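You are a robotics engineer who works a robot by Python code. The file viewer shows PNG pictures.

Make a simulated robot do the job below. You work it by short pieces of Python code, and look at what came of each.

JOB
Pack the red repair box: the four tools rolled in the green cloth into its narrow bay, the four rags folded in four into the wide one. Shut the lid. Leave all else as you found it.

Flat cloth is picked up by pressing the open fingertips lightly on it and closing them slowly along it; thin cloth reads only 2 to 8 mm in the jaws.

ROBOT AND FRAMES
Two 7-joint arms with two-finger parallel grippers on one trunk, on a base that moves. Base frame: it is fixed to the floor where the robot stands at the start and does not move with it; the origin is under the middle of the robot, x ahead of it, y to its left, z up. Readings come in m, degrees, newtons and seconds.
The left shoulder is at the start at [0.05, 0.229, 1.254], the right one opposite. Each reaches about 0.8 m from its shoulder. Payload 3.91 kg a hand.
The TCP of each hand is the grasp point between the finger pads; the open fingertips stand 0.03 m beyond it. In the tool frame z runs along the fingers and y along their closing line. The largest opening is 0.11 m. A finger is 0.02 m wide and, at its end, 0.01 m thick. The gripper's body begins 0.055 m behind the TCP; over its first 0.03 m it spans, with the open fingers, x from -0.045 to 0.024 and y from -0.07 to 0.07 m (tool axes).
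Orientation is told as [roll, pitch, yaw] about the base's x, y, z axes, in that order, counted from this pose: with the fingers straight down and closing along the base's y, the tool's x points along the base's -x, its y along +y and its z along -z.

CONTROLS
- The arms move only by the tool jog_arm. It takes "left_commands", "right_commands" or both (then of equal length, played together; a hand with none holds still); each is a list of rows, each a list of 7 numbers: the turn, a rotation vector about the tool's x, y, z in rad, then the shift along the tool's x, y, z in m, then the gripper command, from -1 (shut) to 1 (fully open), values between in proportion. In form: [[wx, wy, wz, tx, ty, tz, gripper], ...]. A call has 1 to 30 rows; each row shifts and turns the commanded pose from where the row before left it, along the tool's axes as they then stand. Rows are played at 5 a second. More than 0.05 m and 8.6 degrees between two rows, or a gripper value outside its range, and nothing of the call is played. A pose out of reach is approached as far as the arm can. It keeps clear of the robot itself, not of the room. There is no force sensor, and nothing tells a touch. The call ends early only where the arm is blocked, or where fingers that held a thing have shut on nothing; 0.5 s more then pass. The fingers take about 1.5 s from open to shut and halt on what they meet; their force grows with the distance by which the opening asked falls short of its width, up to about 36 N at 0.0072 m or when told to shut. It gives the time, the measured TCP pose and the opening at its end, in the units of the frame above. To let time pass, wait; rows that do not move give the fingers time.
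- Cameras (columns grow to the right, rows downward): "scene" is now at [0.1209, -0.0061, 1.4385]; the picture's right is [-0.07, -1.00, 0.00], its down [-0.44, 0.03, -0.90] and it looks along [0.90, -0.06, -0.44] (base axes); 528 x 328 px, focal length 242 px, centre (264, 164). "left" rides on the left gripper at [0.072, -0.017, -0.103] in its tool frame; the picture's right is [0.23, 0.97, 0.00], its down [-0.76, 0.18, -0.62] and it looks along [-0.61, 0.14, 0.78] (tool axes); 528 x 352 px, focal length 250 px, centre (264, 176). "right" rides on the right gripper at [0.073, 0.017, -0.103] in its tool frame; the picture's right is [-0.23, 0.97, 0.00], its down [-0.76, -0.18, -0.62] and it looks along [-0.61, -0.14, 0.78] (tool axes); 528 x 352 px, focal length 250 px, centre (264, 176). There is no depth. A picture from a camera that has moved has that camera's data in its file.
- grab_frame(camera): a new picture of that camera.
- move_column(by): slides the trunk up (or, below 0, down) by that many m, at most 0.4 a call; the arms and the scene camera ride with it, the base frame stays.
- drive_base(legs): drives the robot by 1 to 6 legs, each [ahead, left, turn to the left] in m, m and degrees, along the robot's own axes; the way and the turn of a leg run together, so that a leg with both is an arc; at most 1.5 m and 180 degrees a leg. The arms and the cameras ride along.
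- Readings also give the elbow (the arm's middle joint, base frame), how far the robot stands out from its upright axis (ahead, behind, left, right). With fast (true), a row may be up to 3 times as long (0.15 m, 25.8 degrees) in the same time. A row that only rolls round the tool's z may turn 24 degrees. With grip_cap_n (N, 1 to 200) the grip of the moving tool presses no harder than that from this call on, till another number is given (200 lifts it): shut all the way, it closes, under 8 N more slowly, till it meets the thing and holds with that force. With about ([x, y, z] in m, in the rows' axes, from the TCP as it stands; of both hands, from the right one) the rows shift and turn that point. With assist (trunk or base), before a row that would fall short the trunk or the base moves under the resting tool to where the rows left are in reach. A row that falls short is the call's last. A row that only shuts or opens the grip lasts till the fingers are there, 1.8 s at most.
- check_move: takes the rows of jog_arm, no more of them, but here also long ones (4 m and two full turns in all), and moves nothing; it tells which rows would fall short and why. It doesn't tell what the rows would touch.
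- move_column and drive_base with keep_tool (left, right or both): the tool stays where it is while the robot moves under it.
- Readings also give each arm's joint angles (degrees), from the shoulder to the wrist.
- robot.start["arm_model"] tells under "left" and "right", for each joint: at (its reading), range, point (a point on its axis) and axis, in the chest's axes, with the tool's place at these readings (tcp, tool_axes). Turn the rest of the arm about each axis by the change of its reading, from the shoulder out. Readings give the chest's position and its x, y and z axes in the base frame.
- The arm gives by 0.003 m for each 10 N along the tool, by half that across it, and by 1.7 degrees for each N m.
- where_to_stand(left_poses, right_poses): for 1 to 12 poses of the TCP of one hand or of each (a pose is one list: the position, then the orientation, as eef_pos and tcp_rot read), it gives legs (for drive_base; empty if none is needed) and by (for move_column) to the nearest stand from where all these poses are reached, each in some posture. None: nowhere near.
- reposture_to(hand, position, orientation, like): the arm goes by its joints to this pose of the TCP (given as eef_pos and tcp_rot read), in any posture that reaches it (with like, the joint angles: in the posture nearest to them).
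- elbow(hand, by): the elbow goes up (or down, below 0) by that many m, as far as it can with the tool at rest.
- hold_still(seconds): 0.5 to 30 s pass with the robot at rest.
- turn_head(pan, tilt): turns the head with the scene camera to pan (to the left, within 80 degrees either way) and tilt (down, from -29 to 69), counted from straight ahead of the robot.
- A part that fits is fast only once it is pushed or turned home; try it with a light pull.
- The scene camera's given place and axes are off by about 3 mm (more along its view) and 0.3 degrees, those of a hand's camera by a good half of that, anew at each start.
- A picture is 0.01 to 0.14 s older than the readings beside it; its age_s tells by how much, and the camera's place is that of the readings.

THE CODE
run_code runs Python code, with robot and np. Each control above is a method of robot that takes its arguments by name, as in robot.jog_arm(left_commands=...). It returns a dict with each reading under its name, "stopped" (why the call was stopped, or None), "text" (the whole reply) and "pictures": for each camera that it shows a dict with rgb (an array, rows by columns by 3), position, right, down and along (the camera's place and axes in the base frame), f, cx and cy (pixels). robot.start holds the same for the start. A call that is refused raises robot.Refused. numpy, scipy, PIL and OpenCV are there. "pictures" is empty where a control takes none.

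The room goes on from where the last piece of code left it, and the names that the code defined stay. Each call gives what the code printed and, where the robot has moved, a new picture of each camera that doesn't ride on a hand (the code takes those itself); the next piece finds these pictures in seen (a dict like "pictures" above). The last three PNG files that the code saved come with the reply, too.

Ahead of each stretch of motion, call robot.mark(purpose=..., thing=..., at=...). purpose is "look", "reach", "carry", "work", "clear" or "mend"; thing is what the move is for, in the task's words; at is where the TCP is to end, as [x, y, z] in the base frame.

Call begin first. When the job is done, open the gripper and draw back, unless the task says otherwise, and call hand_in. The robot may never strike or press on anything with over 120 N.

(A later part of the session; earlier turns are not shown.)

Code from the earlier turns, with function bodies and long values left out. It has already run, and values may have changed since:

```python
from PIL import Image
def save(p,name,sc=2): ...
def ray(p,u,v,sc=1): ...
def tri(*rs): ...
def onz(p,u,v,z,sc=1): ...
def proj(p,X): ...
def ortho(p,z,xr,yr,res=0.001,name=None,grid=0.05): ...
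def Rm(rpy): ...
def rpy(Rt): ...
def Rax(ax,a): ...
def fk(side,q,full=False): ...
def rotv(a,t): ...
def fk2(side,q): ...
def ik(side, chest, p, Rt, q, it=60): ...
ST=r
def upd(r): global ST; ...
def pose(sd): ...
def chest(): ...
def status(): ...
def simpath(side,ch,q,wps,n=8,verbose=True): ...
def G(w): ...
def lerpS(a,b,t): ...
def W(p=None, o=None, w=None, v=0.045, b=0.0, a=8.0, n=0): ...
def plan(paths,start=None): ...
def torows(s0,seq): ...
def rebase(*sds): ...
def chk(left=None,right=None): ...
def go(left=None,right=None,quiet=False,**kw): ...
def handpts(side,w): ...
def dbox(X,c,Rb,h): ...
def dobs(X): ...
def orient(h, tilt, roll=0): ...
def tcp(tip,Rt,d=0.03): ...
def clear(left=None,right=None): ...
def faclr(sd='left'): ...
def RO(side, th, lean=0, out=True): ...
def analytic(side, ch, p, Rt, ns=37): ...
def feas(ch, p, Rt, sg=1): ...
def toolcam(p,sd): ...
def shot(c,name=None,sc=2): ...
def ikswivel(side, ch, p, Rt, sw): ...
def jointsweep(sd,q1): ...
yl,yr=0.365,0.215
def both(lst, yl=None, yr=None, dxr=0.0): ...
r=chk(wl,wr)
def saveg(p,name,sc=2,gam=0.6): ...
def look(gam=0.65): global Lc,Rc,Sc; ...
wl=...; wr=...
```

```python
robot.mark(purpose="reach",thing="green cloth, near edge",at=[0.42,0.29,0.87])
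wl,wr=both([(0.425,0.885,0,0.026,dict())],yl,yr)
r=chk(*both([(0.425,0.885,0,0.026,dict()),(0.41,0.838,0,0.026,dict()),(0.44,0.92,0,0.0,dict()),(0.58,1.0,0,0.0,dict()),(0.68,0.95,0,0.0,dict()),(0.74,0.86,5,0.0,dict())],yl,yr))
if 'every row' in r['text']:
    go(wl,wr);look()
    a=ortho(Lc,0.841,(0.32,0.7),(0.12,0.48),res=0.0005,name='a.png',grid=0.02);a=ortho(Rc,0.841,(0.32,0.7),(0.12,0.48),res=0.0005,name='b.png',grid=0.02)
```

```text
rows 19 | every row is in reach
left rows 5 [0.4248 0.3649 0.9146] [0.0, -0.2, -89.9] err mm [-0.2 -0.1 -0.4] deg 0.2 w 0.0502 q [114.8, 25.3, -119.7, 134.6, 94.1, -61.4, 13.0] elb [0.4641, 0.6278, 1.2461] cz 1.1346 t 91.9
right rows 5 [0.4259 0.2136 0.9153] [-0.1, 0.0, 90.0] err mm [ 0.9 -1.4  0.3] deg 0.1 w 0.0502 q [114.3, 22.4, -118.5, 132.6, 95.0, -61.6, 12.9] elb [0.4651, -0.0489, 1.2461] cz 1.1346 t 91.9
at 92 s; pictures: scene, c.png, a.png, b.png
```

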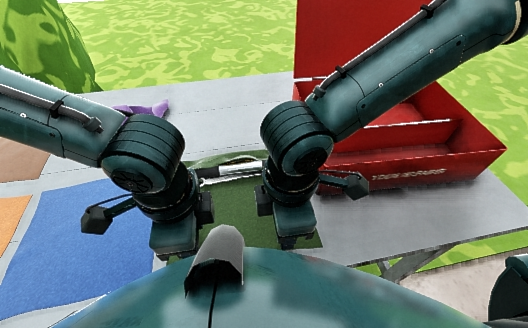

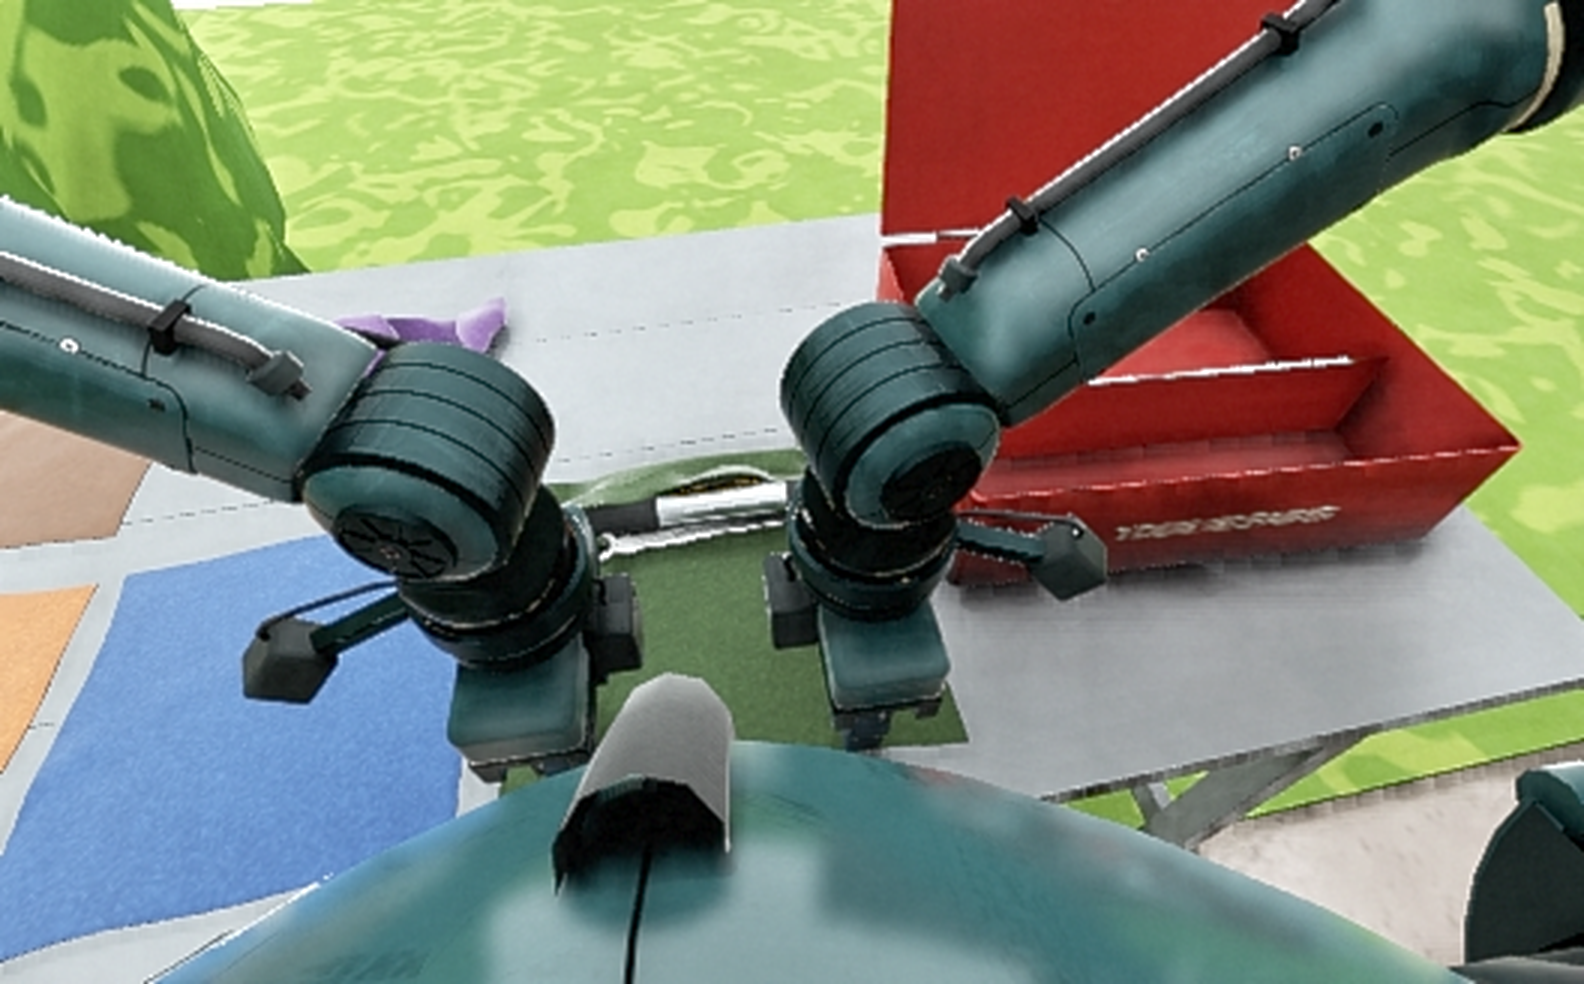

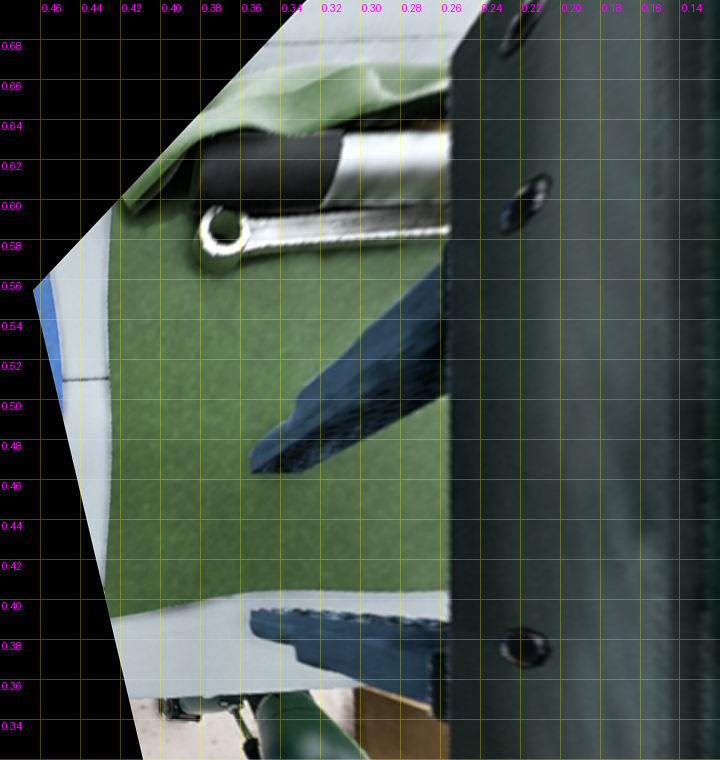

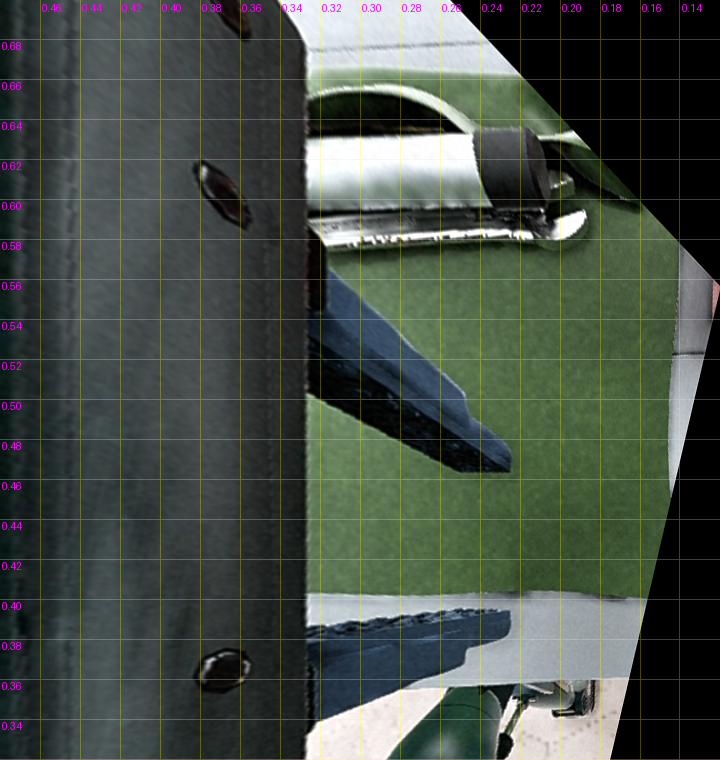

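```python
robot.mark(purpose="work",thing="green cloth: pinch the long end and wind it over the tools",at=[0.73,0.29,0.89])
go([W([0.418,yl,0.878],w=0.024,v=0.012,b=0.003),W([0.418,yl,0.8675],v=0.005)],[W([0.420,yr,0.878],w=0.024),W([0.420,yr,0.867])],grip_cap_n=200)
if max(ST['left_grip_width'],ST['right_grip_width'])<0.03:
    go([W(w=0.013,n=3),W(w=0.0)],[W(w=0.013),W(w=0.0)],grip_cap_n=20)
look()
```

```text
left rows 6 [0.4183 0.3643 0.8703] [0.1, -0.2, -89.9] err mm [ 0.3 -0.7  2.8] deg 0.2 w 0.0245 q [109.7, 21.7, -125.3, 133.9, 84.4, -57.4, 18.6] elb [0.4801, 0.6101, 1.2221] cz 1.1339 t 93.7
right rows 6 [0.4209 0.2139 0.8708] [-0.1, 0.0, 90.0] err mm [ 0.9 -1.1  3.8] deg 0.1 w 0.0245 q [109.3, 19.2, -124.0, 131.7, 86.1, -57.7, 17.6] elb [0.4791, -0.0331, 1.222] cz 1.1339 t 93.7
left rows 4 [0.4178 0.3638 0.8703] [0.3, -0.3, -89.8] err mm [-0.2 -1.2  2.8] deg 0.5 w 0.0019 q [109.8, 21.7, -125.2, 134.1, 84.1, -57.5, 19.1] elb [0.4801, 0.6101, 1.2221] cz 1.1335 t 95.5
right rows 4 [0.4205 0.2143 0.8709] [0.2, 0.0, 90.3] err mm [ 0.5 -0.7  3.9] deg 0.4 w 0.0 q [109.3, 19.2, -123.9, 131.6, 86.4, -57.7, 17.1] elb [0.4791, -0.0331, 1.222] cz 1.1335 t 95.5
at 96 s; pictures: scene, a.png, b.png, c.png
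```

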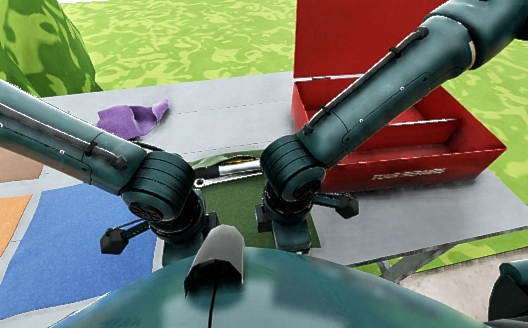

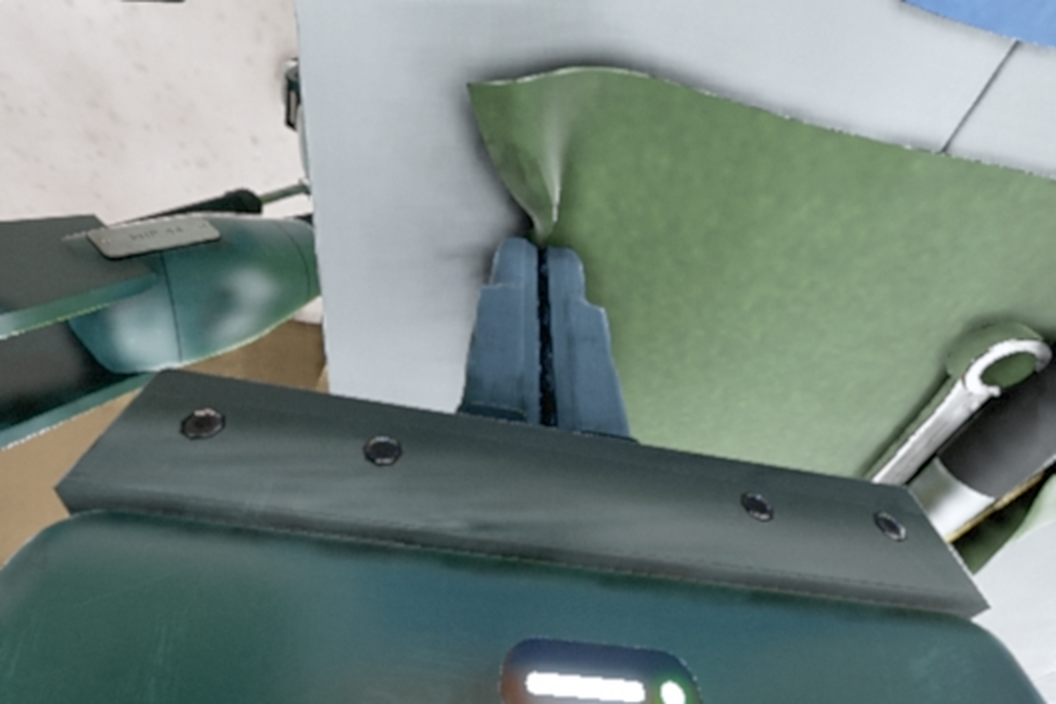

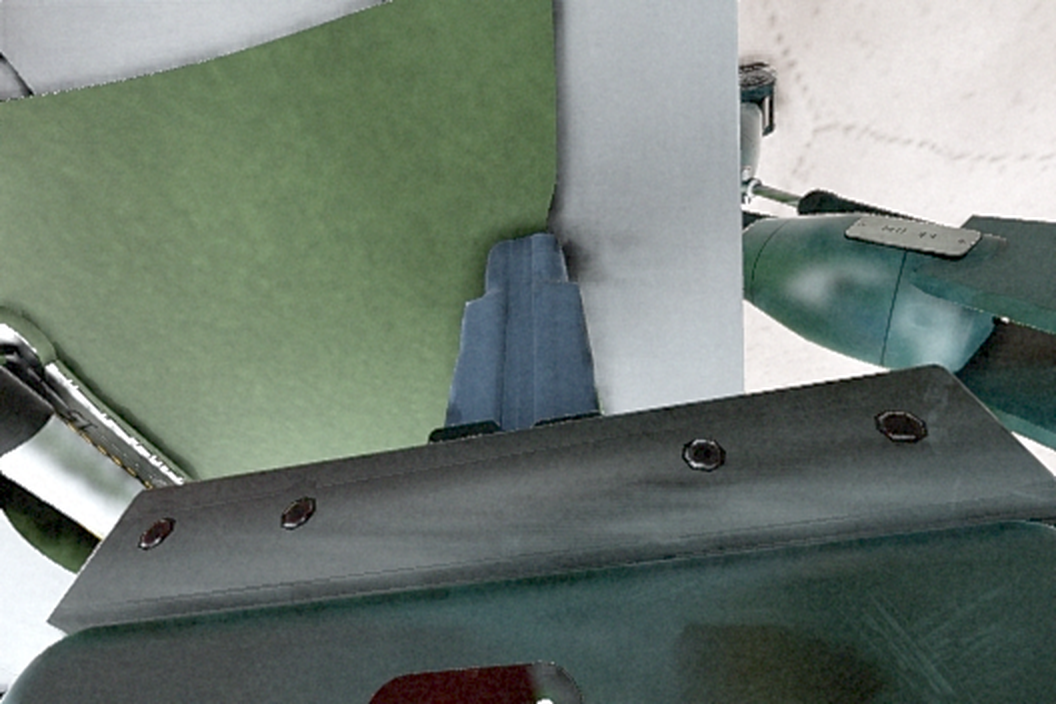

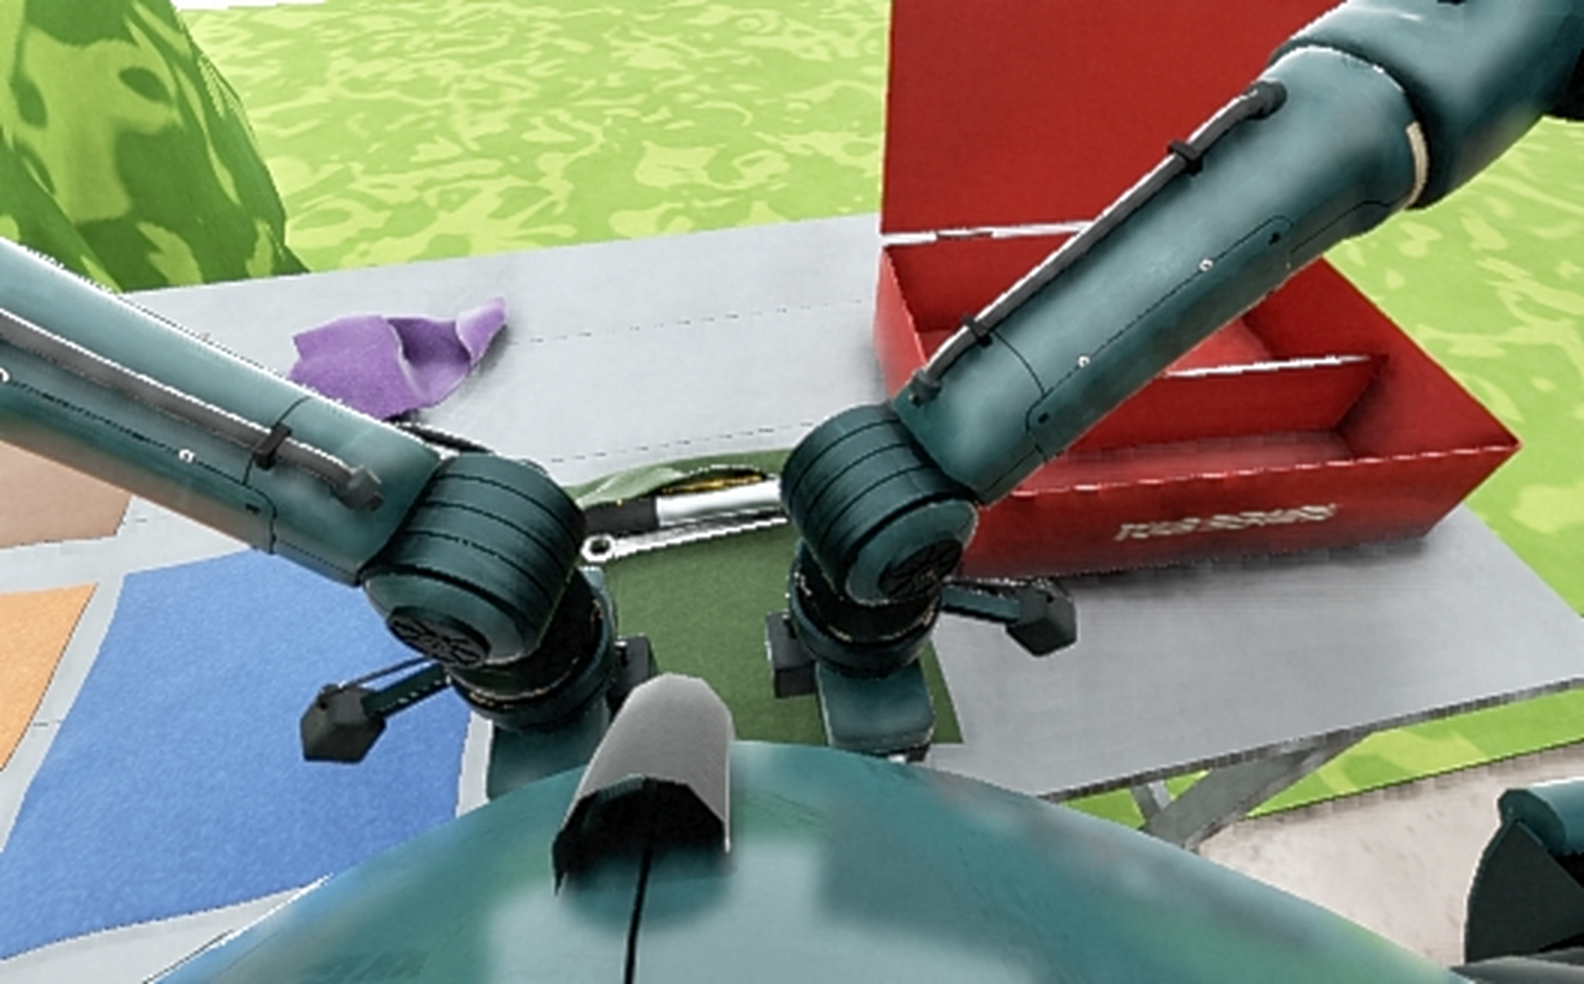

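```python
e=onz(Rc,556,170,0.842,2);print(e,onz(Rc,553,20,0.842,2))
robot.mark(purpose="mend",thing="green cloth: pinch the hem again",at=[float(e[0]+0.024),yr,0.87])
xr=e[0]+0.024
go(right=[W([0.422,yr,0.880],v=0.012),W([xr,yr,0.880],w=0.033,n=3),W([xr,yr,0.869],v=0.005)],grip_cap_n=200)
go(right=[W([xr-0.003,yr,0.869],w=0.013,n=5),W(w=0.0)],grip_cap_n=20)
look()
```

```text
[0.4059 0.1882 0.842 ] [0.4005 0.1568 0.842 ]
right rows 8 [0.4303 0.2137 0.8707] [0.2, 0.0, 90.2] err mm [ 0.4 -1.3  1.7] deg 0.3 w 0.0332 q [109.0, 19.9, -123.7, 129.9, 87.4, -58.1, 14.6] elb [0.4782, -0.0371, 1.2201] cz 1.1336 t 97.6
right rows 6 [0.428  0.2138 0.8707] [0.0, -0.1, 90.1] err mm [ 1.1 -1.2  1.7] deg 0.1 w 0.0022 q [109.0, 19.8, -123.6, 130.5, 86.8, -58.1, 15.7] elb [0.4782, -0.0371, 1.2201] cz 1.1335 t 100.4
at 100 s; pictures: scene, a.png, b.png, c.png
```

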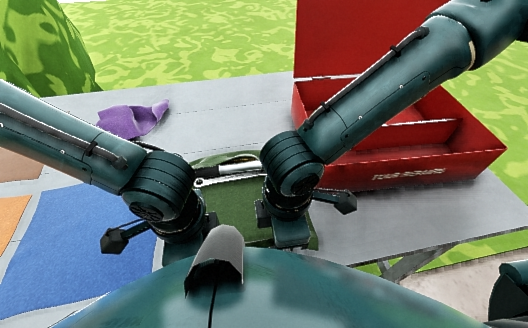

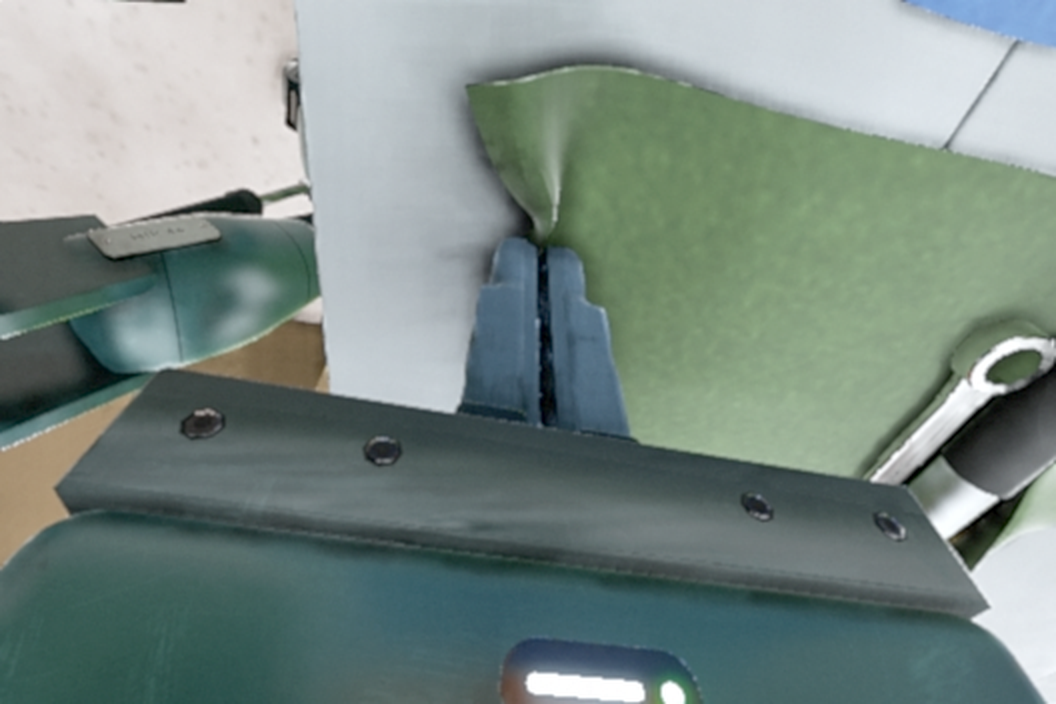

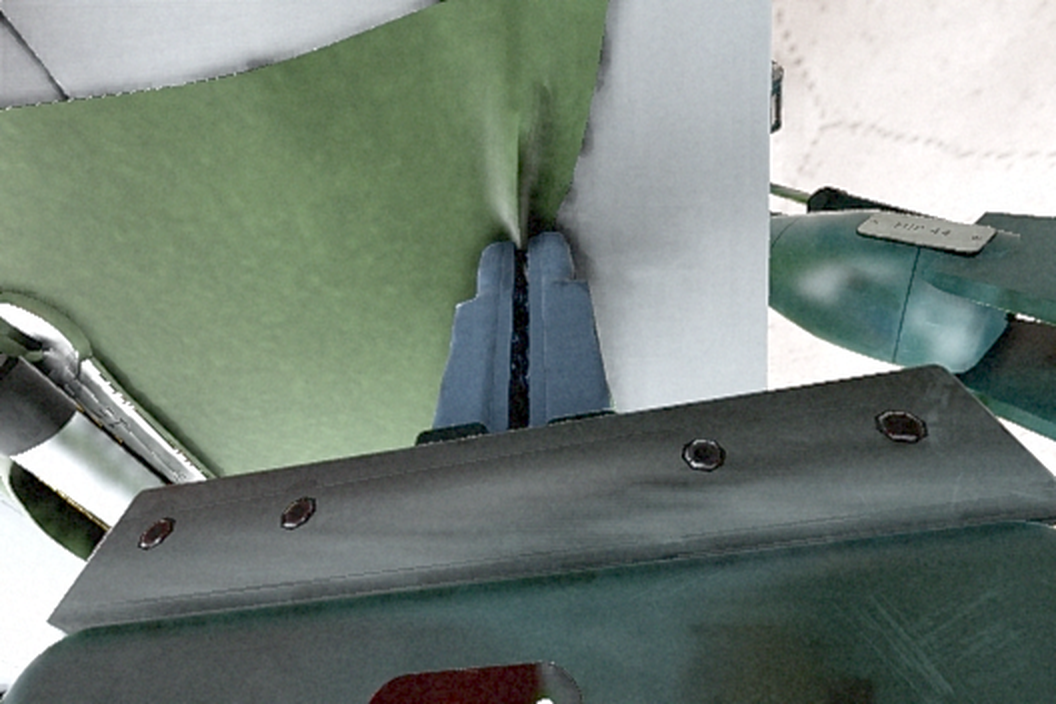

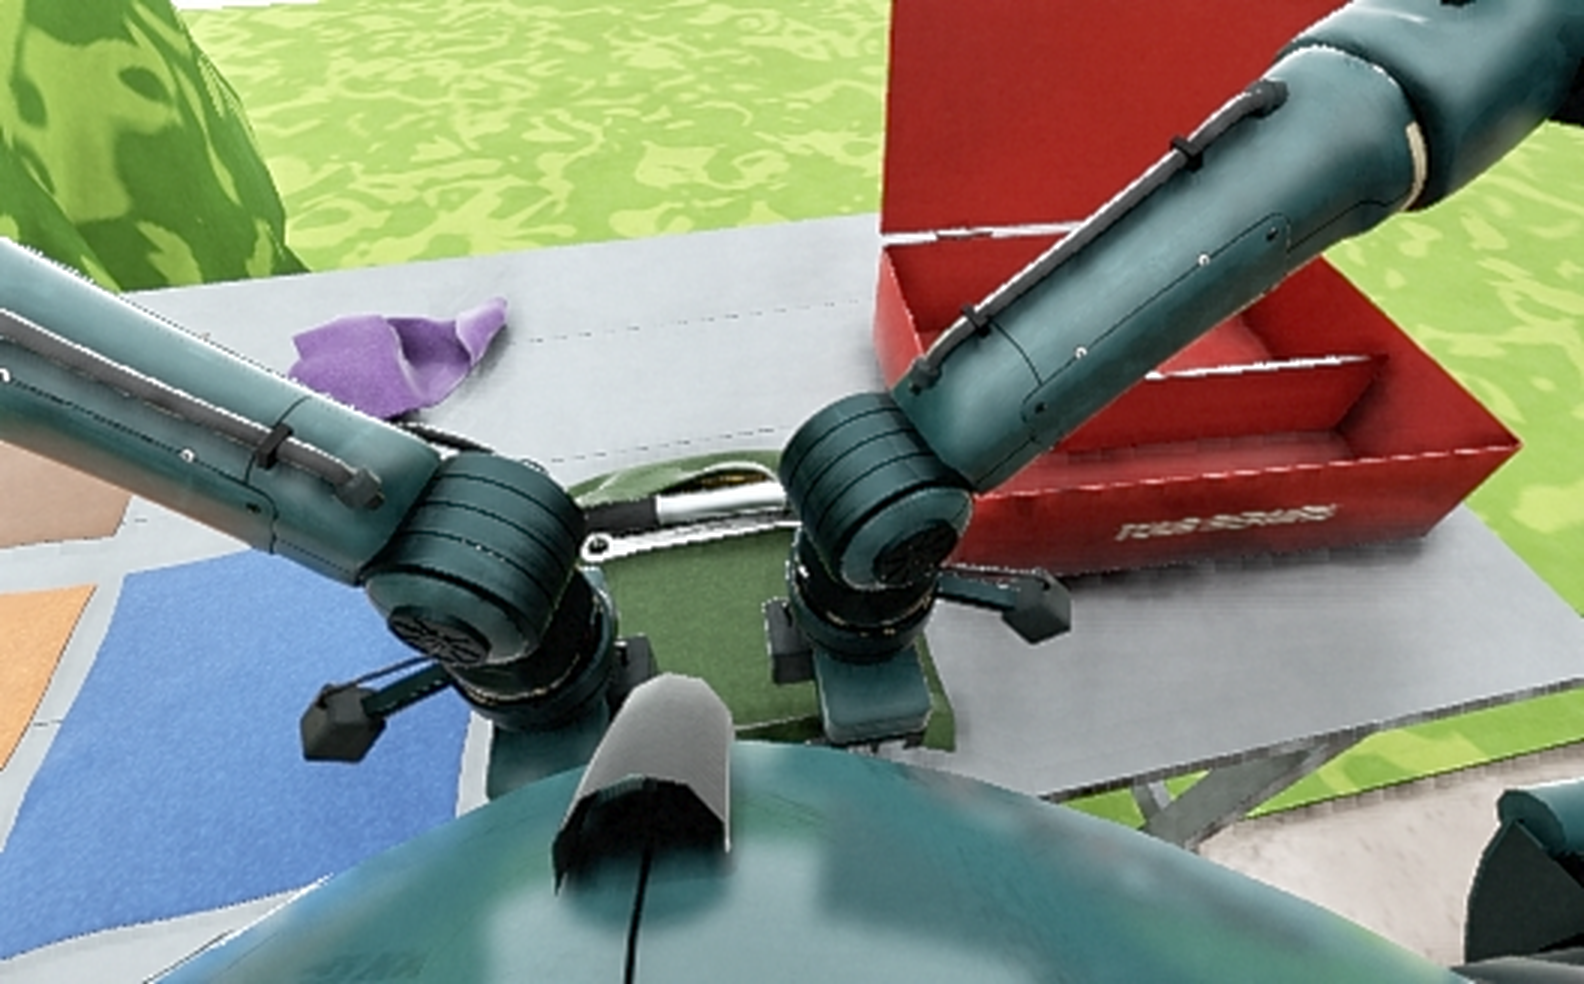

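```python
robot.mark(purpose="work",thing="green cloth: wind the long end over the tools",at=[0.71,0.29,0.89])
def both2(lst,yl,yr):
    L_=[];R_=[]
    for (xl,zl),(xr,zr),th,w,kw in lst:
        a,b=RO('left',th),RO('right',th)
        L_.append(W(tcp([xl,yl,zl],a),a,w,**kw));R_.append(W(tcp([xr,yr,zr],b),b,w,**kw))
    return L_,R_
k=dict(v=0.025,b=0.03)
wl,wr=both2([((0.432,0.905),(0.441,0.902),-5,None,k),((0.49,0.972),(0.495,0.964),-8,None,k),((0.575,1.003),(0.575,0.994),0,None,k),((0.662,0.968),(0.657,0.961),5,None,dict(v=0.025))],yl,yr)
r=chk(wl,wr)
if 'every row' in r['text']:
    go(wl,wr);look()
```

```text
rows 14 | every row is in reach
left rows 14 [0.6645 0.3653 0.9982] [-5.0, -0.1, -89.8] err mm [-0.1  0.3  0.3] deg 0.2 w 0.0015 q [110.0, 17.9, -112.3, 75.2, 116.8, -83.4, -38.3] elb [0.4841, 0.5878, 1.2302] cz 1.1341 t 104.3
right rows 14 [0.6609 0.2144 0.9912] [5.3, -0.1, 90.3] err mm [ 1.3 -0.6  0.3] deg 0.4 w 0.0022 q [108.6, 15.3, -111.4, 73.8, 116.3, -83.4, -38.2] elb [0.484, -0.011, 1.224] cz 1.1341 t 104.3
at 104 s; pictures: scene, a.png, b.png, c.png
```

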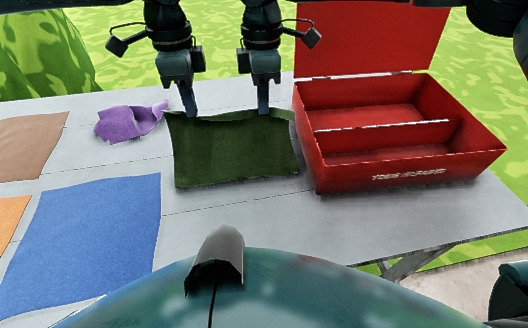

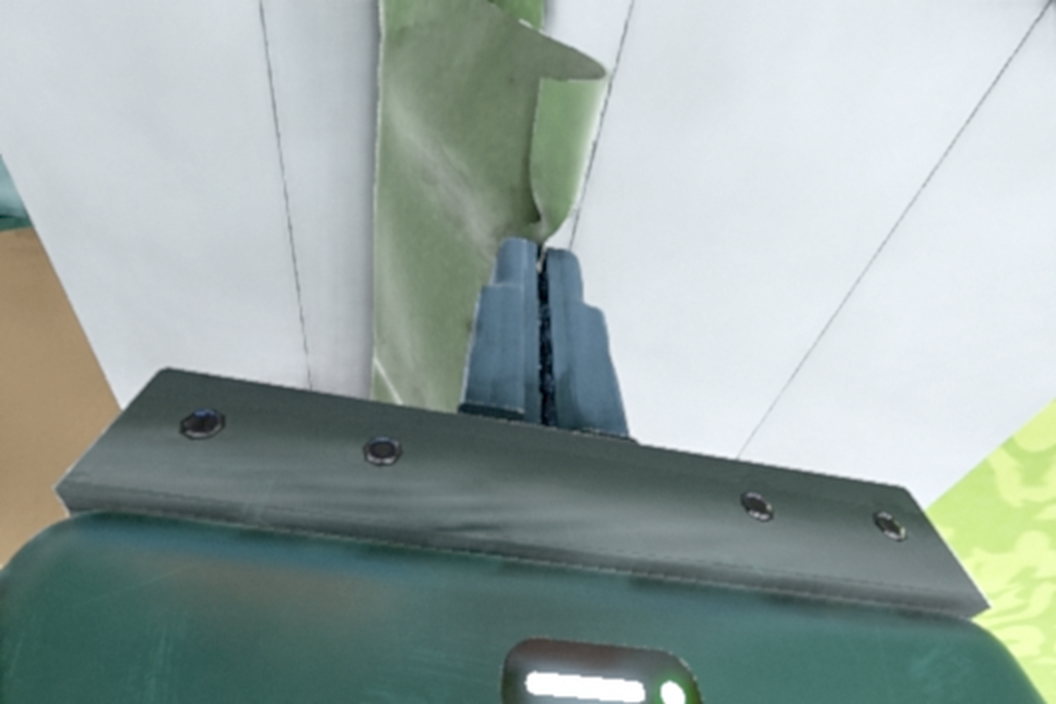

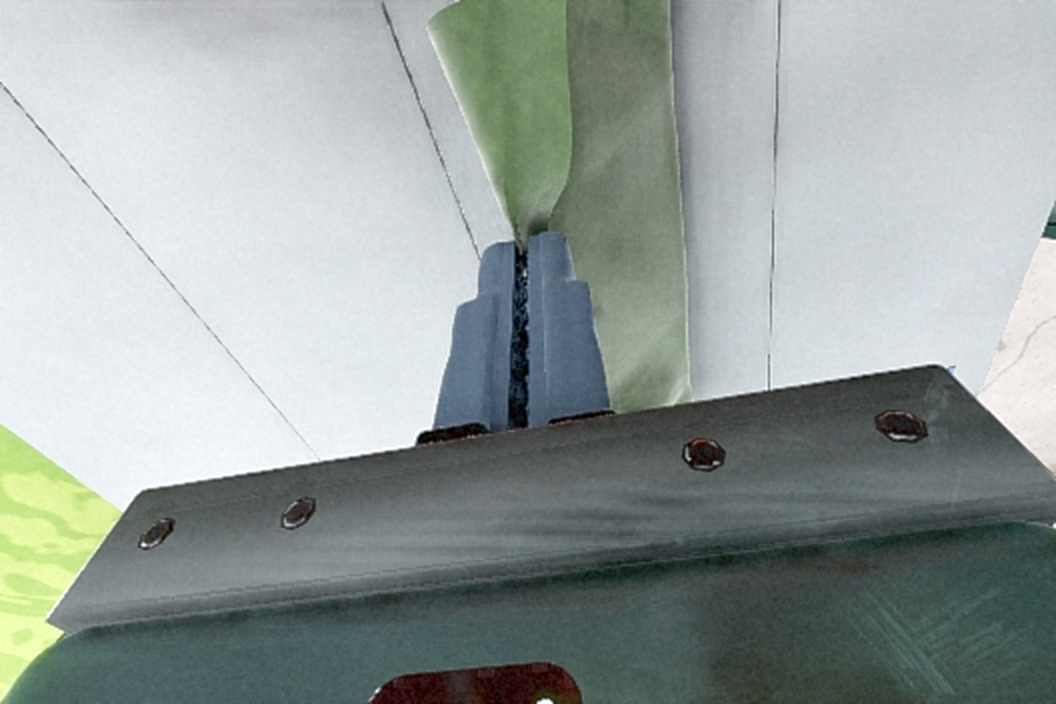

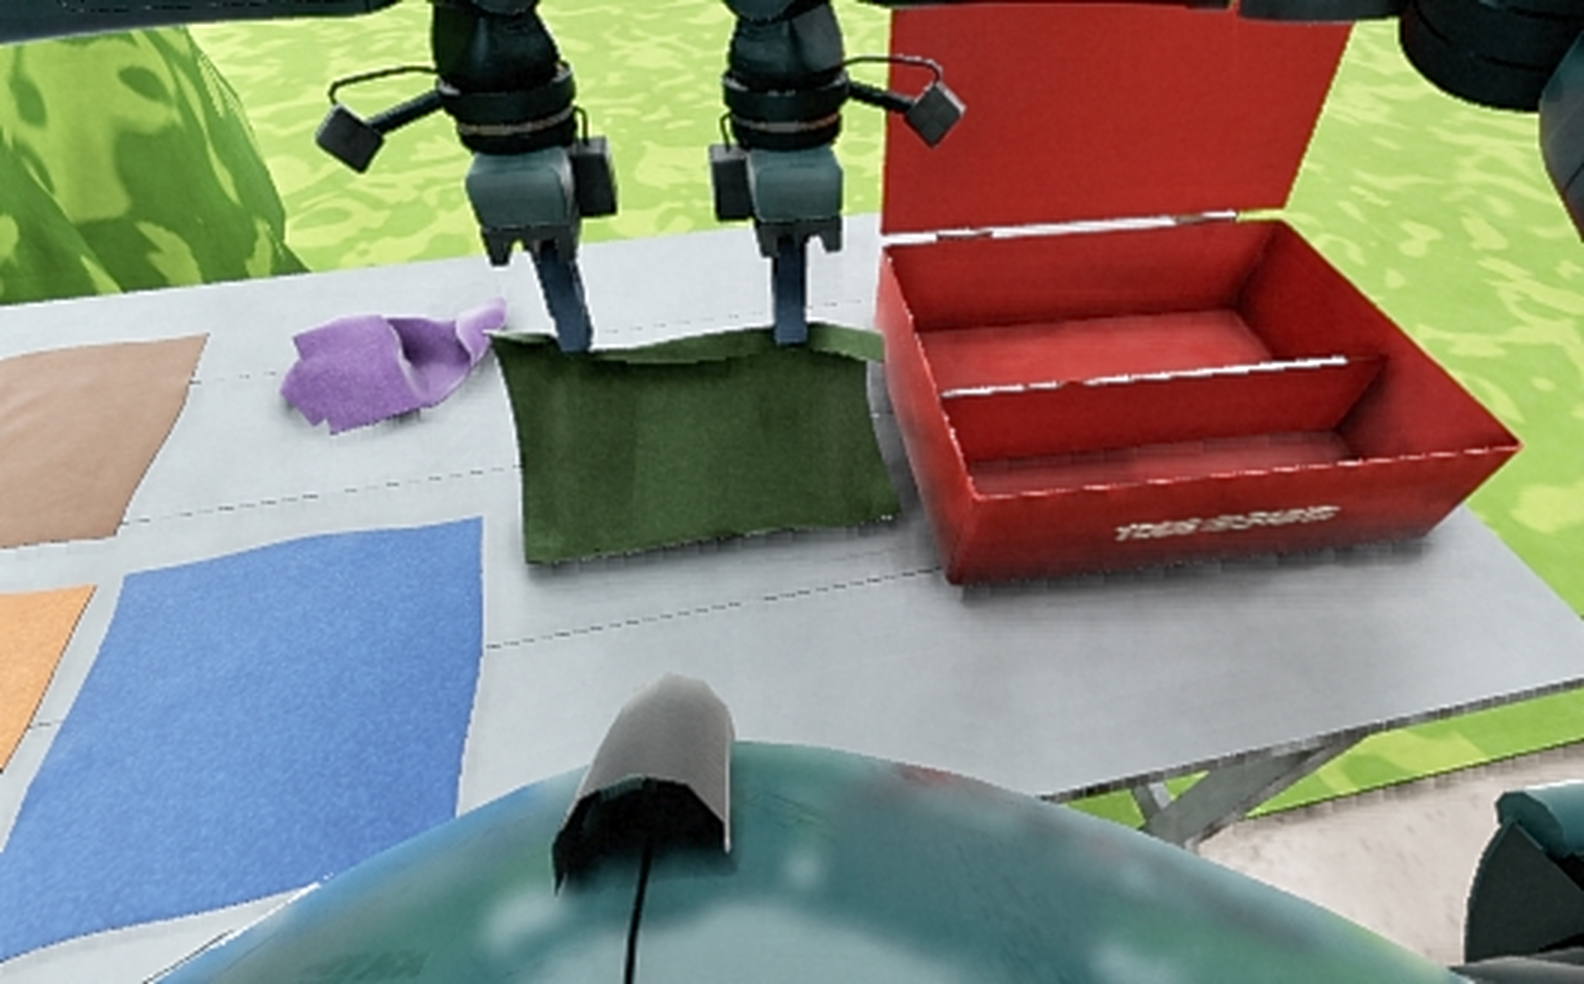

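```python
wl,wr=both2([((0.70,0.918),(0.693,0.914),10,None,dict(v=0.02,b=0.02)),((0.714,0.850),(0.706,0.850),14,None,dict(v=0.02)),
  ((0.716,0.850),(0.708,0.850),14,0.02,dict(n=2)),((0.727,0.885),(0.719,0.885),8,0.03,dict(v=0.02,b=0.015)),((0.62,0.925),(0.62,0.925),0,0.085,dict())],yl,yr)
r=chk(wl,wr)
if 'every row' in r['text']:
    go(wl,wr,grip_cap_n=200);look()
```

```text
rows 14 | every row is in reach
left rows 14 [0.6205 0.3648 0.9546] [-0.1, 0.1, -89.6] err mm [ 0.5 -0.2 -0.4] deg 0.4 w 0.0853 q [111.4, 22.4, -116.8, 93.3, 109.6, -71.8, -26.2] elb [0.4758, 0.6129, 1.2331] cz 1.1343 t 107.8
right rows 14 [0.621  0.2139 0.9557] [0.0, 0.0, 90.1] err mm [ 1.  -1.1  0.7] deg 0.1 w 0.0856 q [110.7, 19.7, -115.8, 91.2, 110.1, -72.1, -26.7] elb [0.475, -0.0351, 1.231] cz 1.1343 t 107.8
at 108 s; pictures: scene, a.png, b.png, c.png
```

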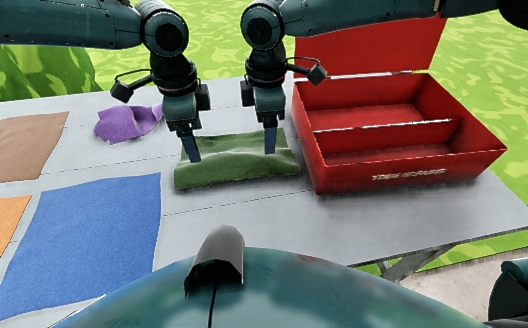

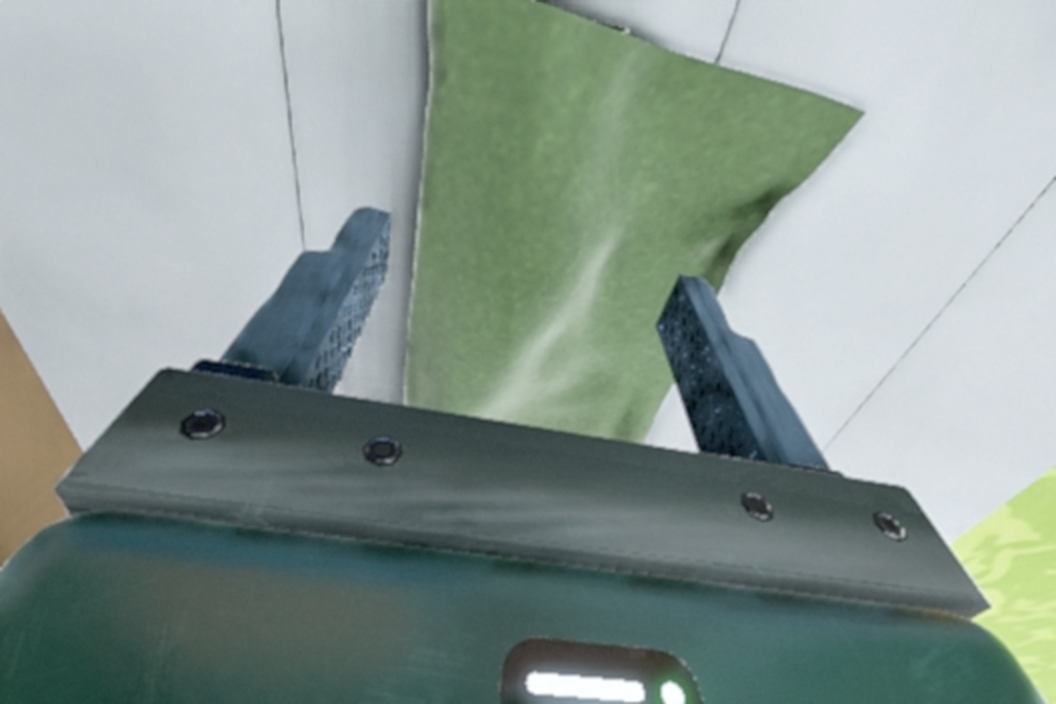

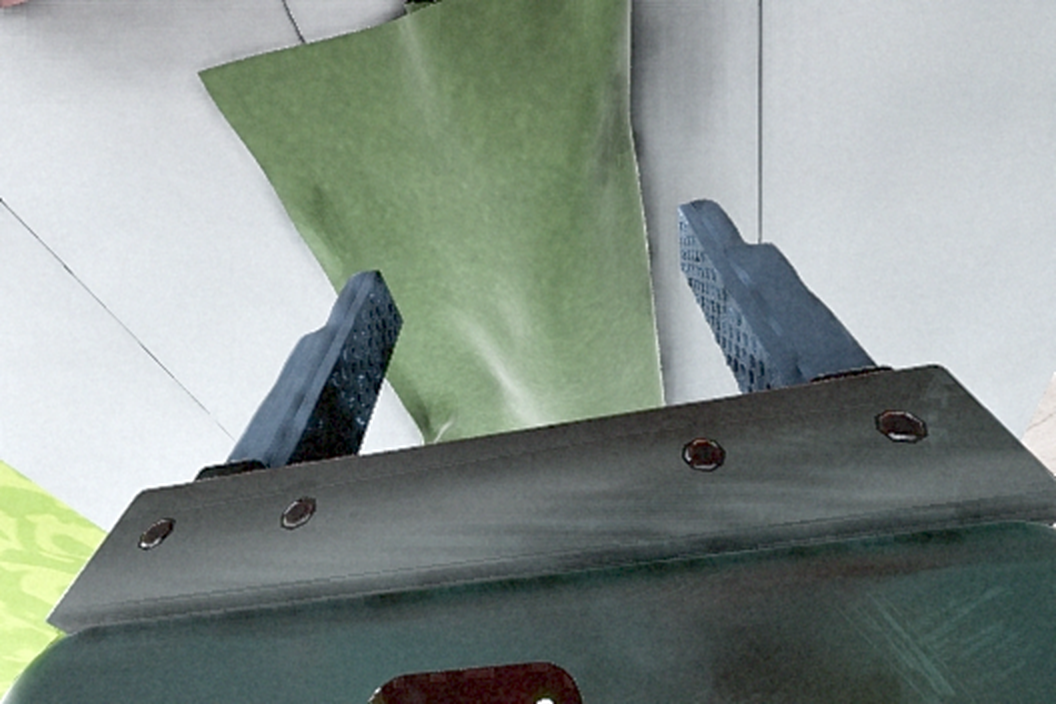

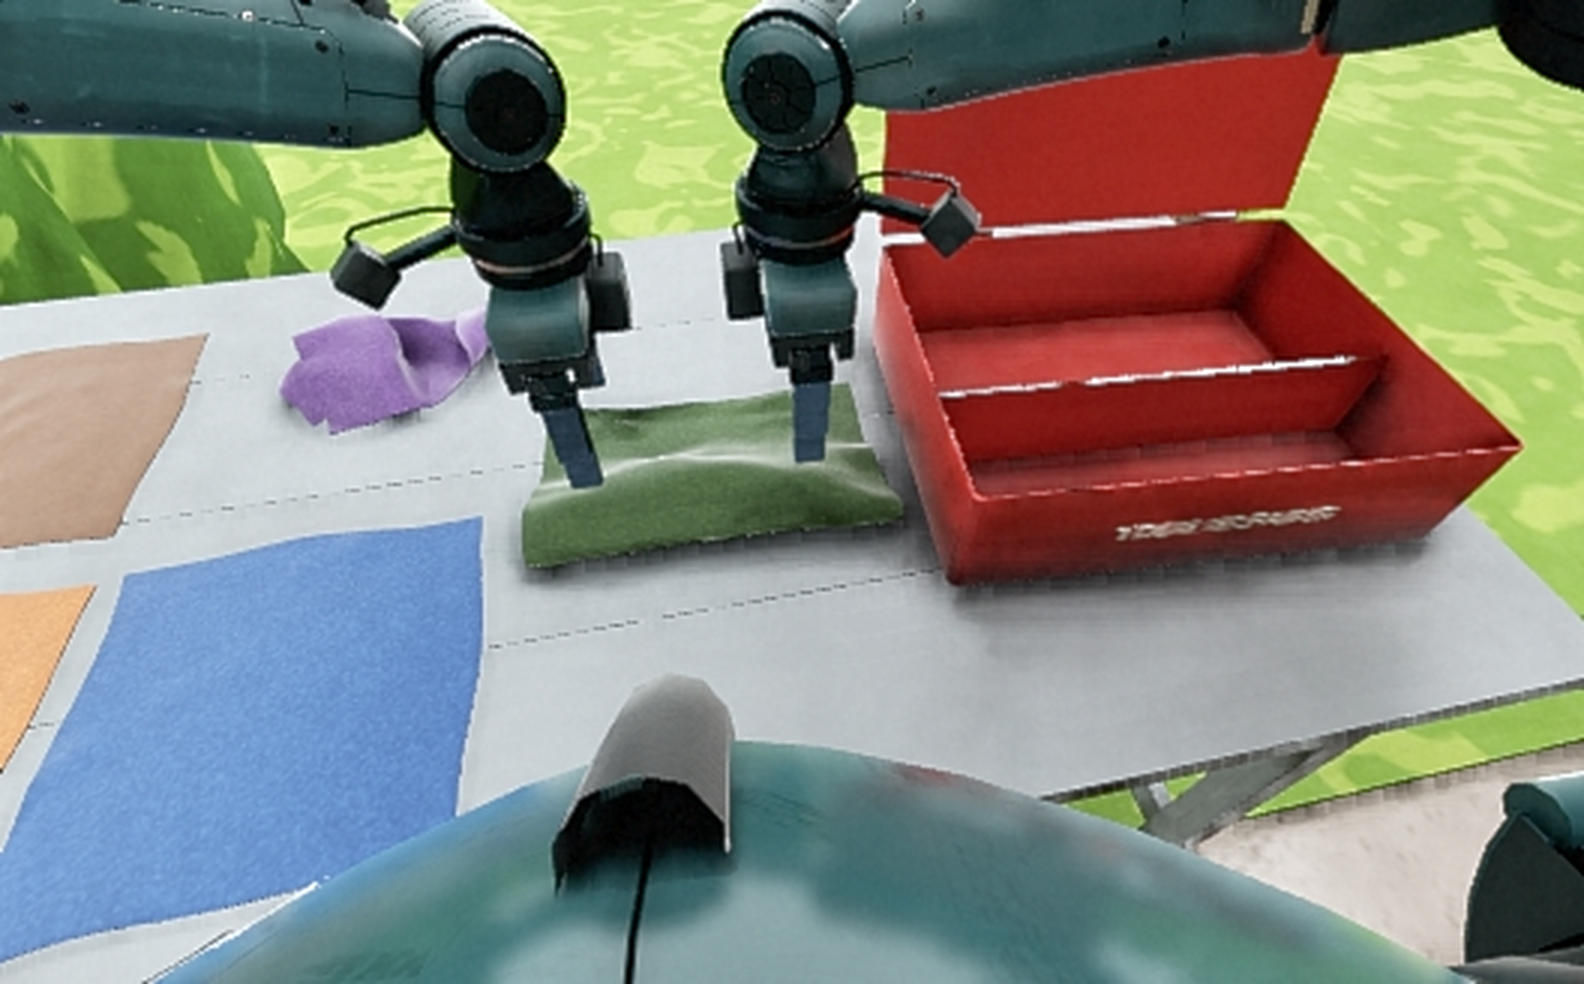

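```python
print(onz(Lc,422,150,0.846,2),onz(Rc,650,260,0.846,2),onz(Lc,863,113,0.842,2),onz(Rc,199,72,0.842,2))
yl,yr=0.349,0.231
robot.mark(purpose="work",thing="green cloth with the tools: roll on over the loose end",at=[0.612,0.29,0.871])
wl,wr=both([(0.613,0.895,0,0.10,dict(v=0.025,b=0.01)),(0.613,0.850,0,0.10,dict(v=0.02,b=0.003)),(0.613,0.8415,0,0.10,dict(v=0.005))],yl,yr)
r=chk(wl,wr)
if 'every row' in r['text']:
    go(wl,wr);look()
```

```text
[0.5724 0.3683 0.846 ] [0.5736 0.2668 0.846 ] [0.7413 0.4222 0.842 ] [0.7324 0.151  0.842 ]
rows 6 | every row is in reach
left rows 6 [0.6138 0.3489 0.8714] [-0.1, 0.1, -89.8] err mm [ 0.8 -0.1 -0.1] deg 0.2 w 0.1001 q [103.2, 18.1, -121.2, 91.8, 103.2, -63.4, -22.2] elb [0.493, 0.5909, 1.1918] cz 1.1341 t 109.3
right rows 6 [0.6143 0.2306 0.8725] [0.1, 0.0, 90.1] err mm [ 1.3 -0.4  1. ] deg 0.1 w 0.0995 q [102.6, 15.3, -120.3, 89.6, 103.8, -63.8, -22.8] elb [0.492, -0.0118, 1.1898] cz 1.1341 t 109.3
at 109 s; pictures: scene, a.png, b.png, c.png
```

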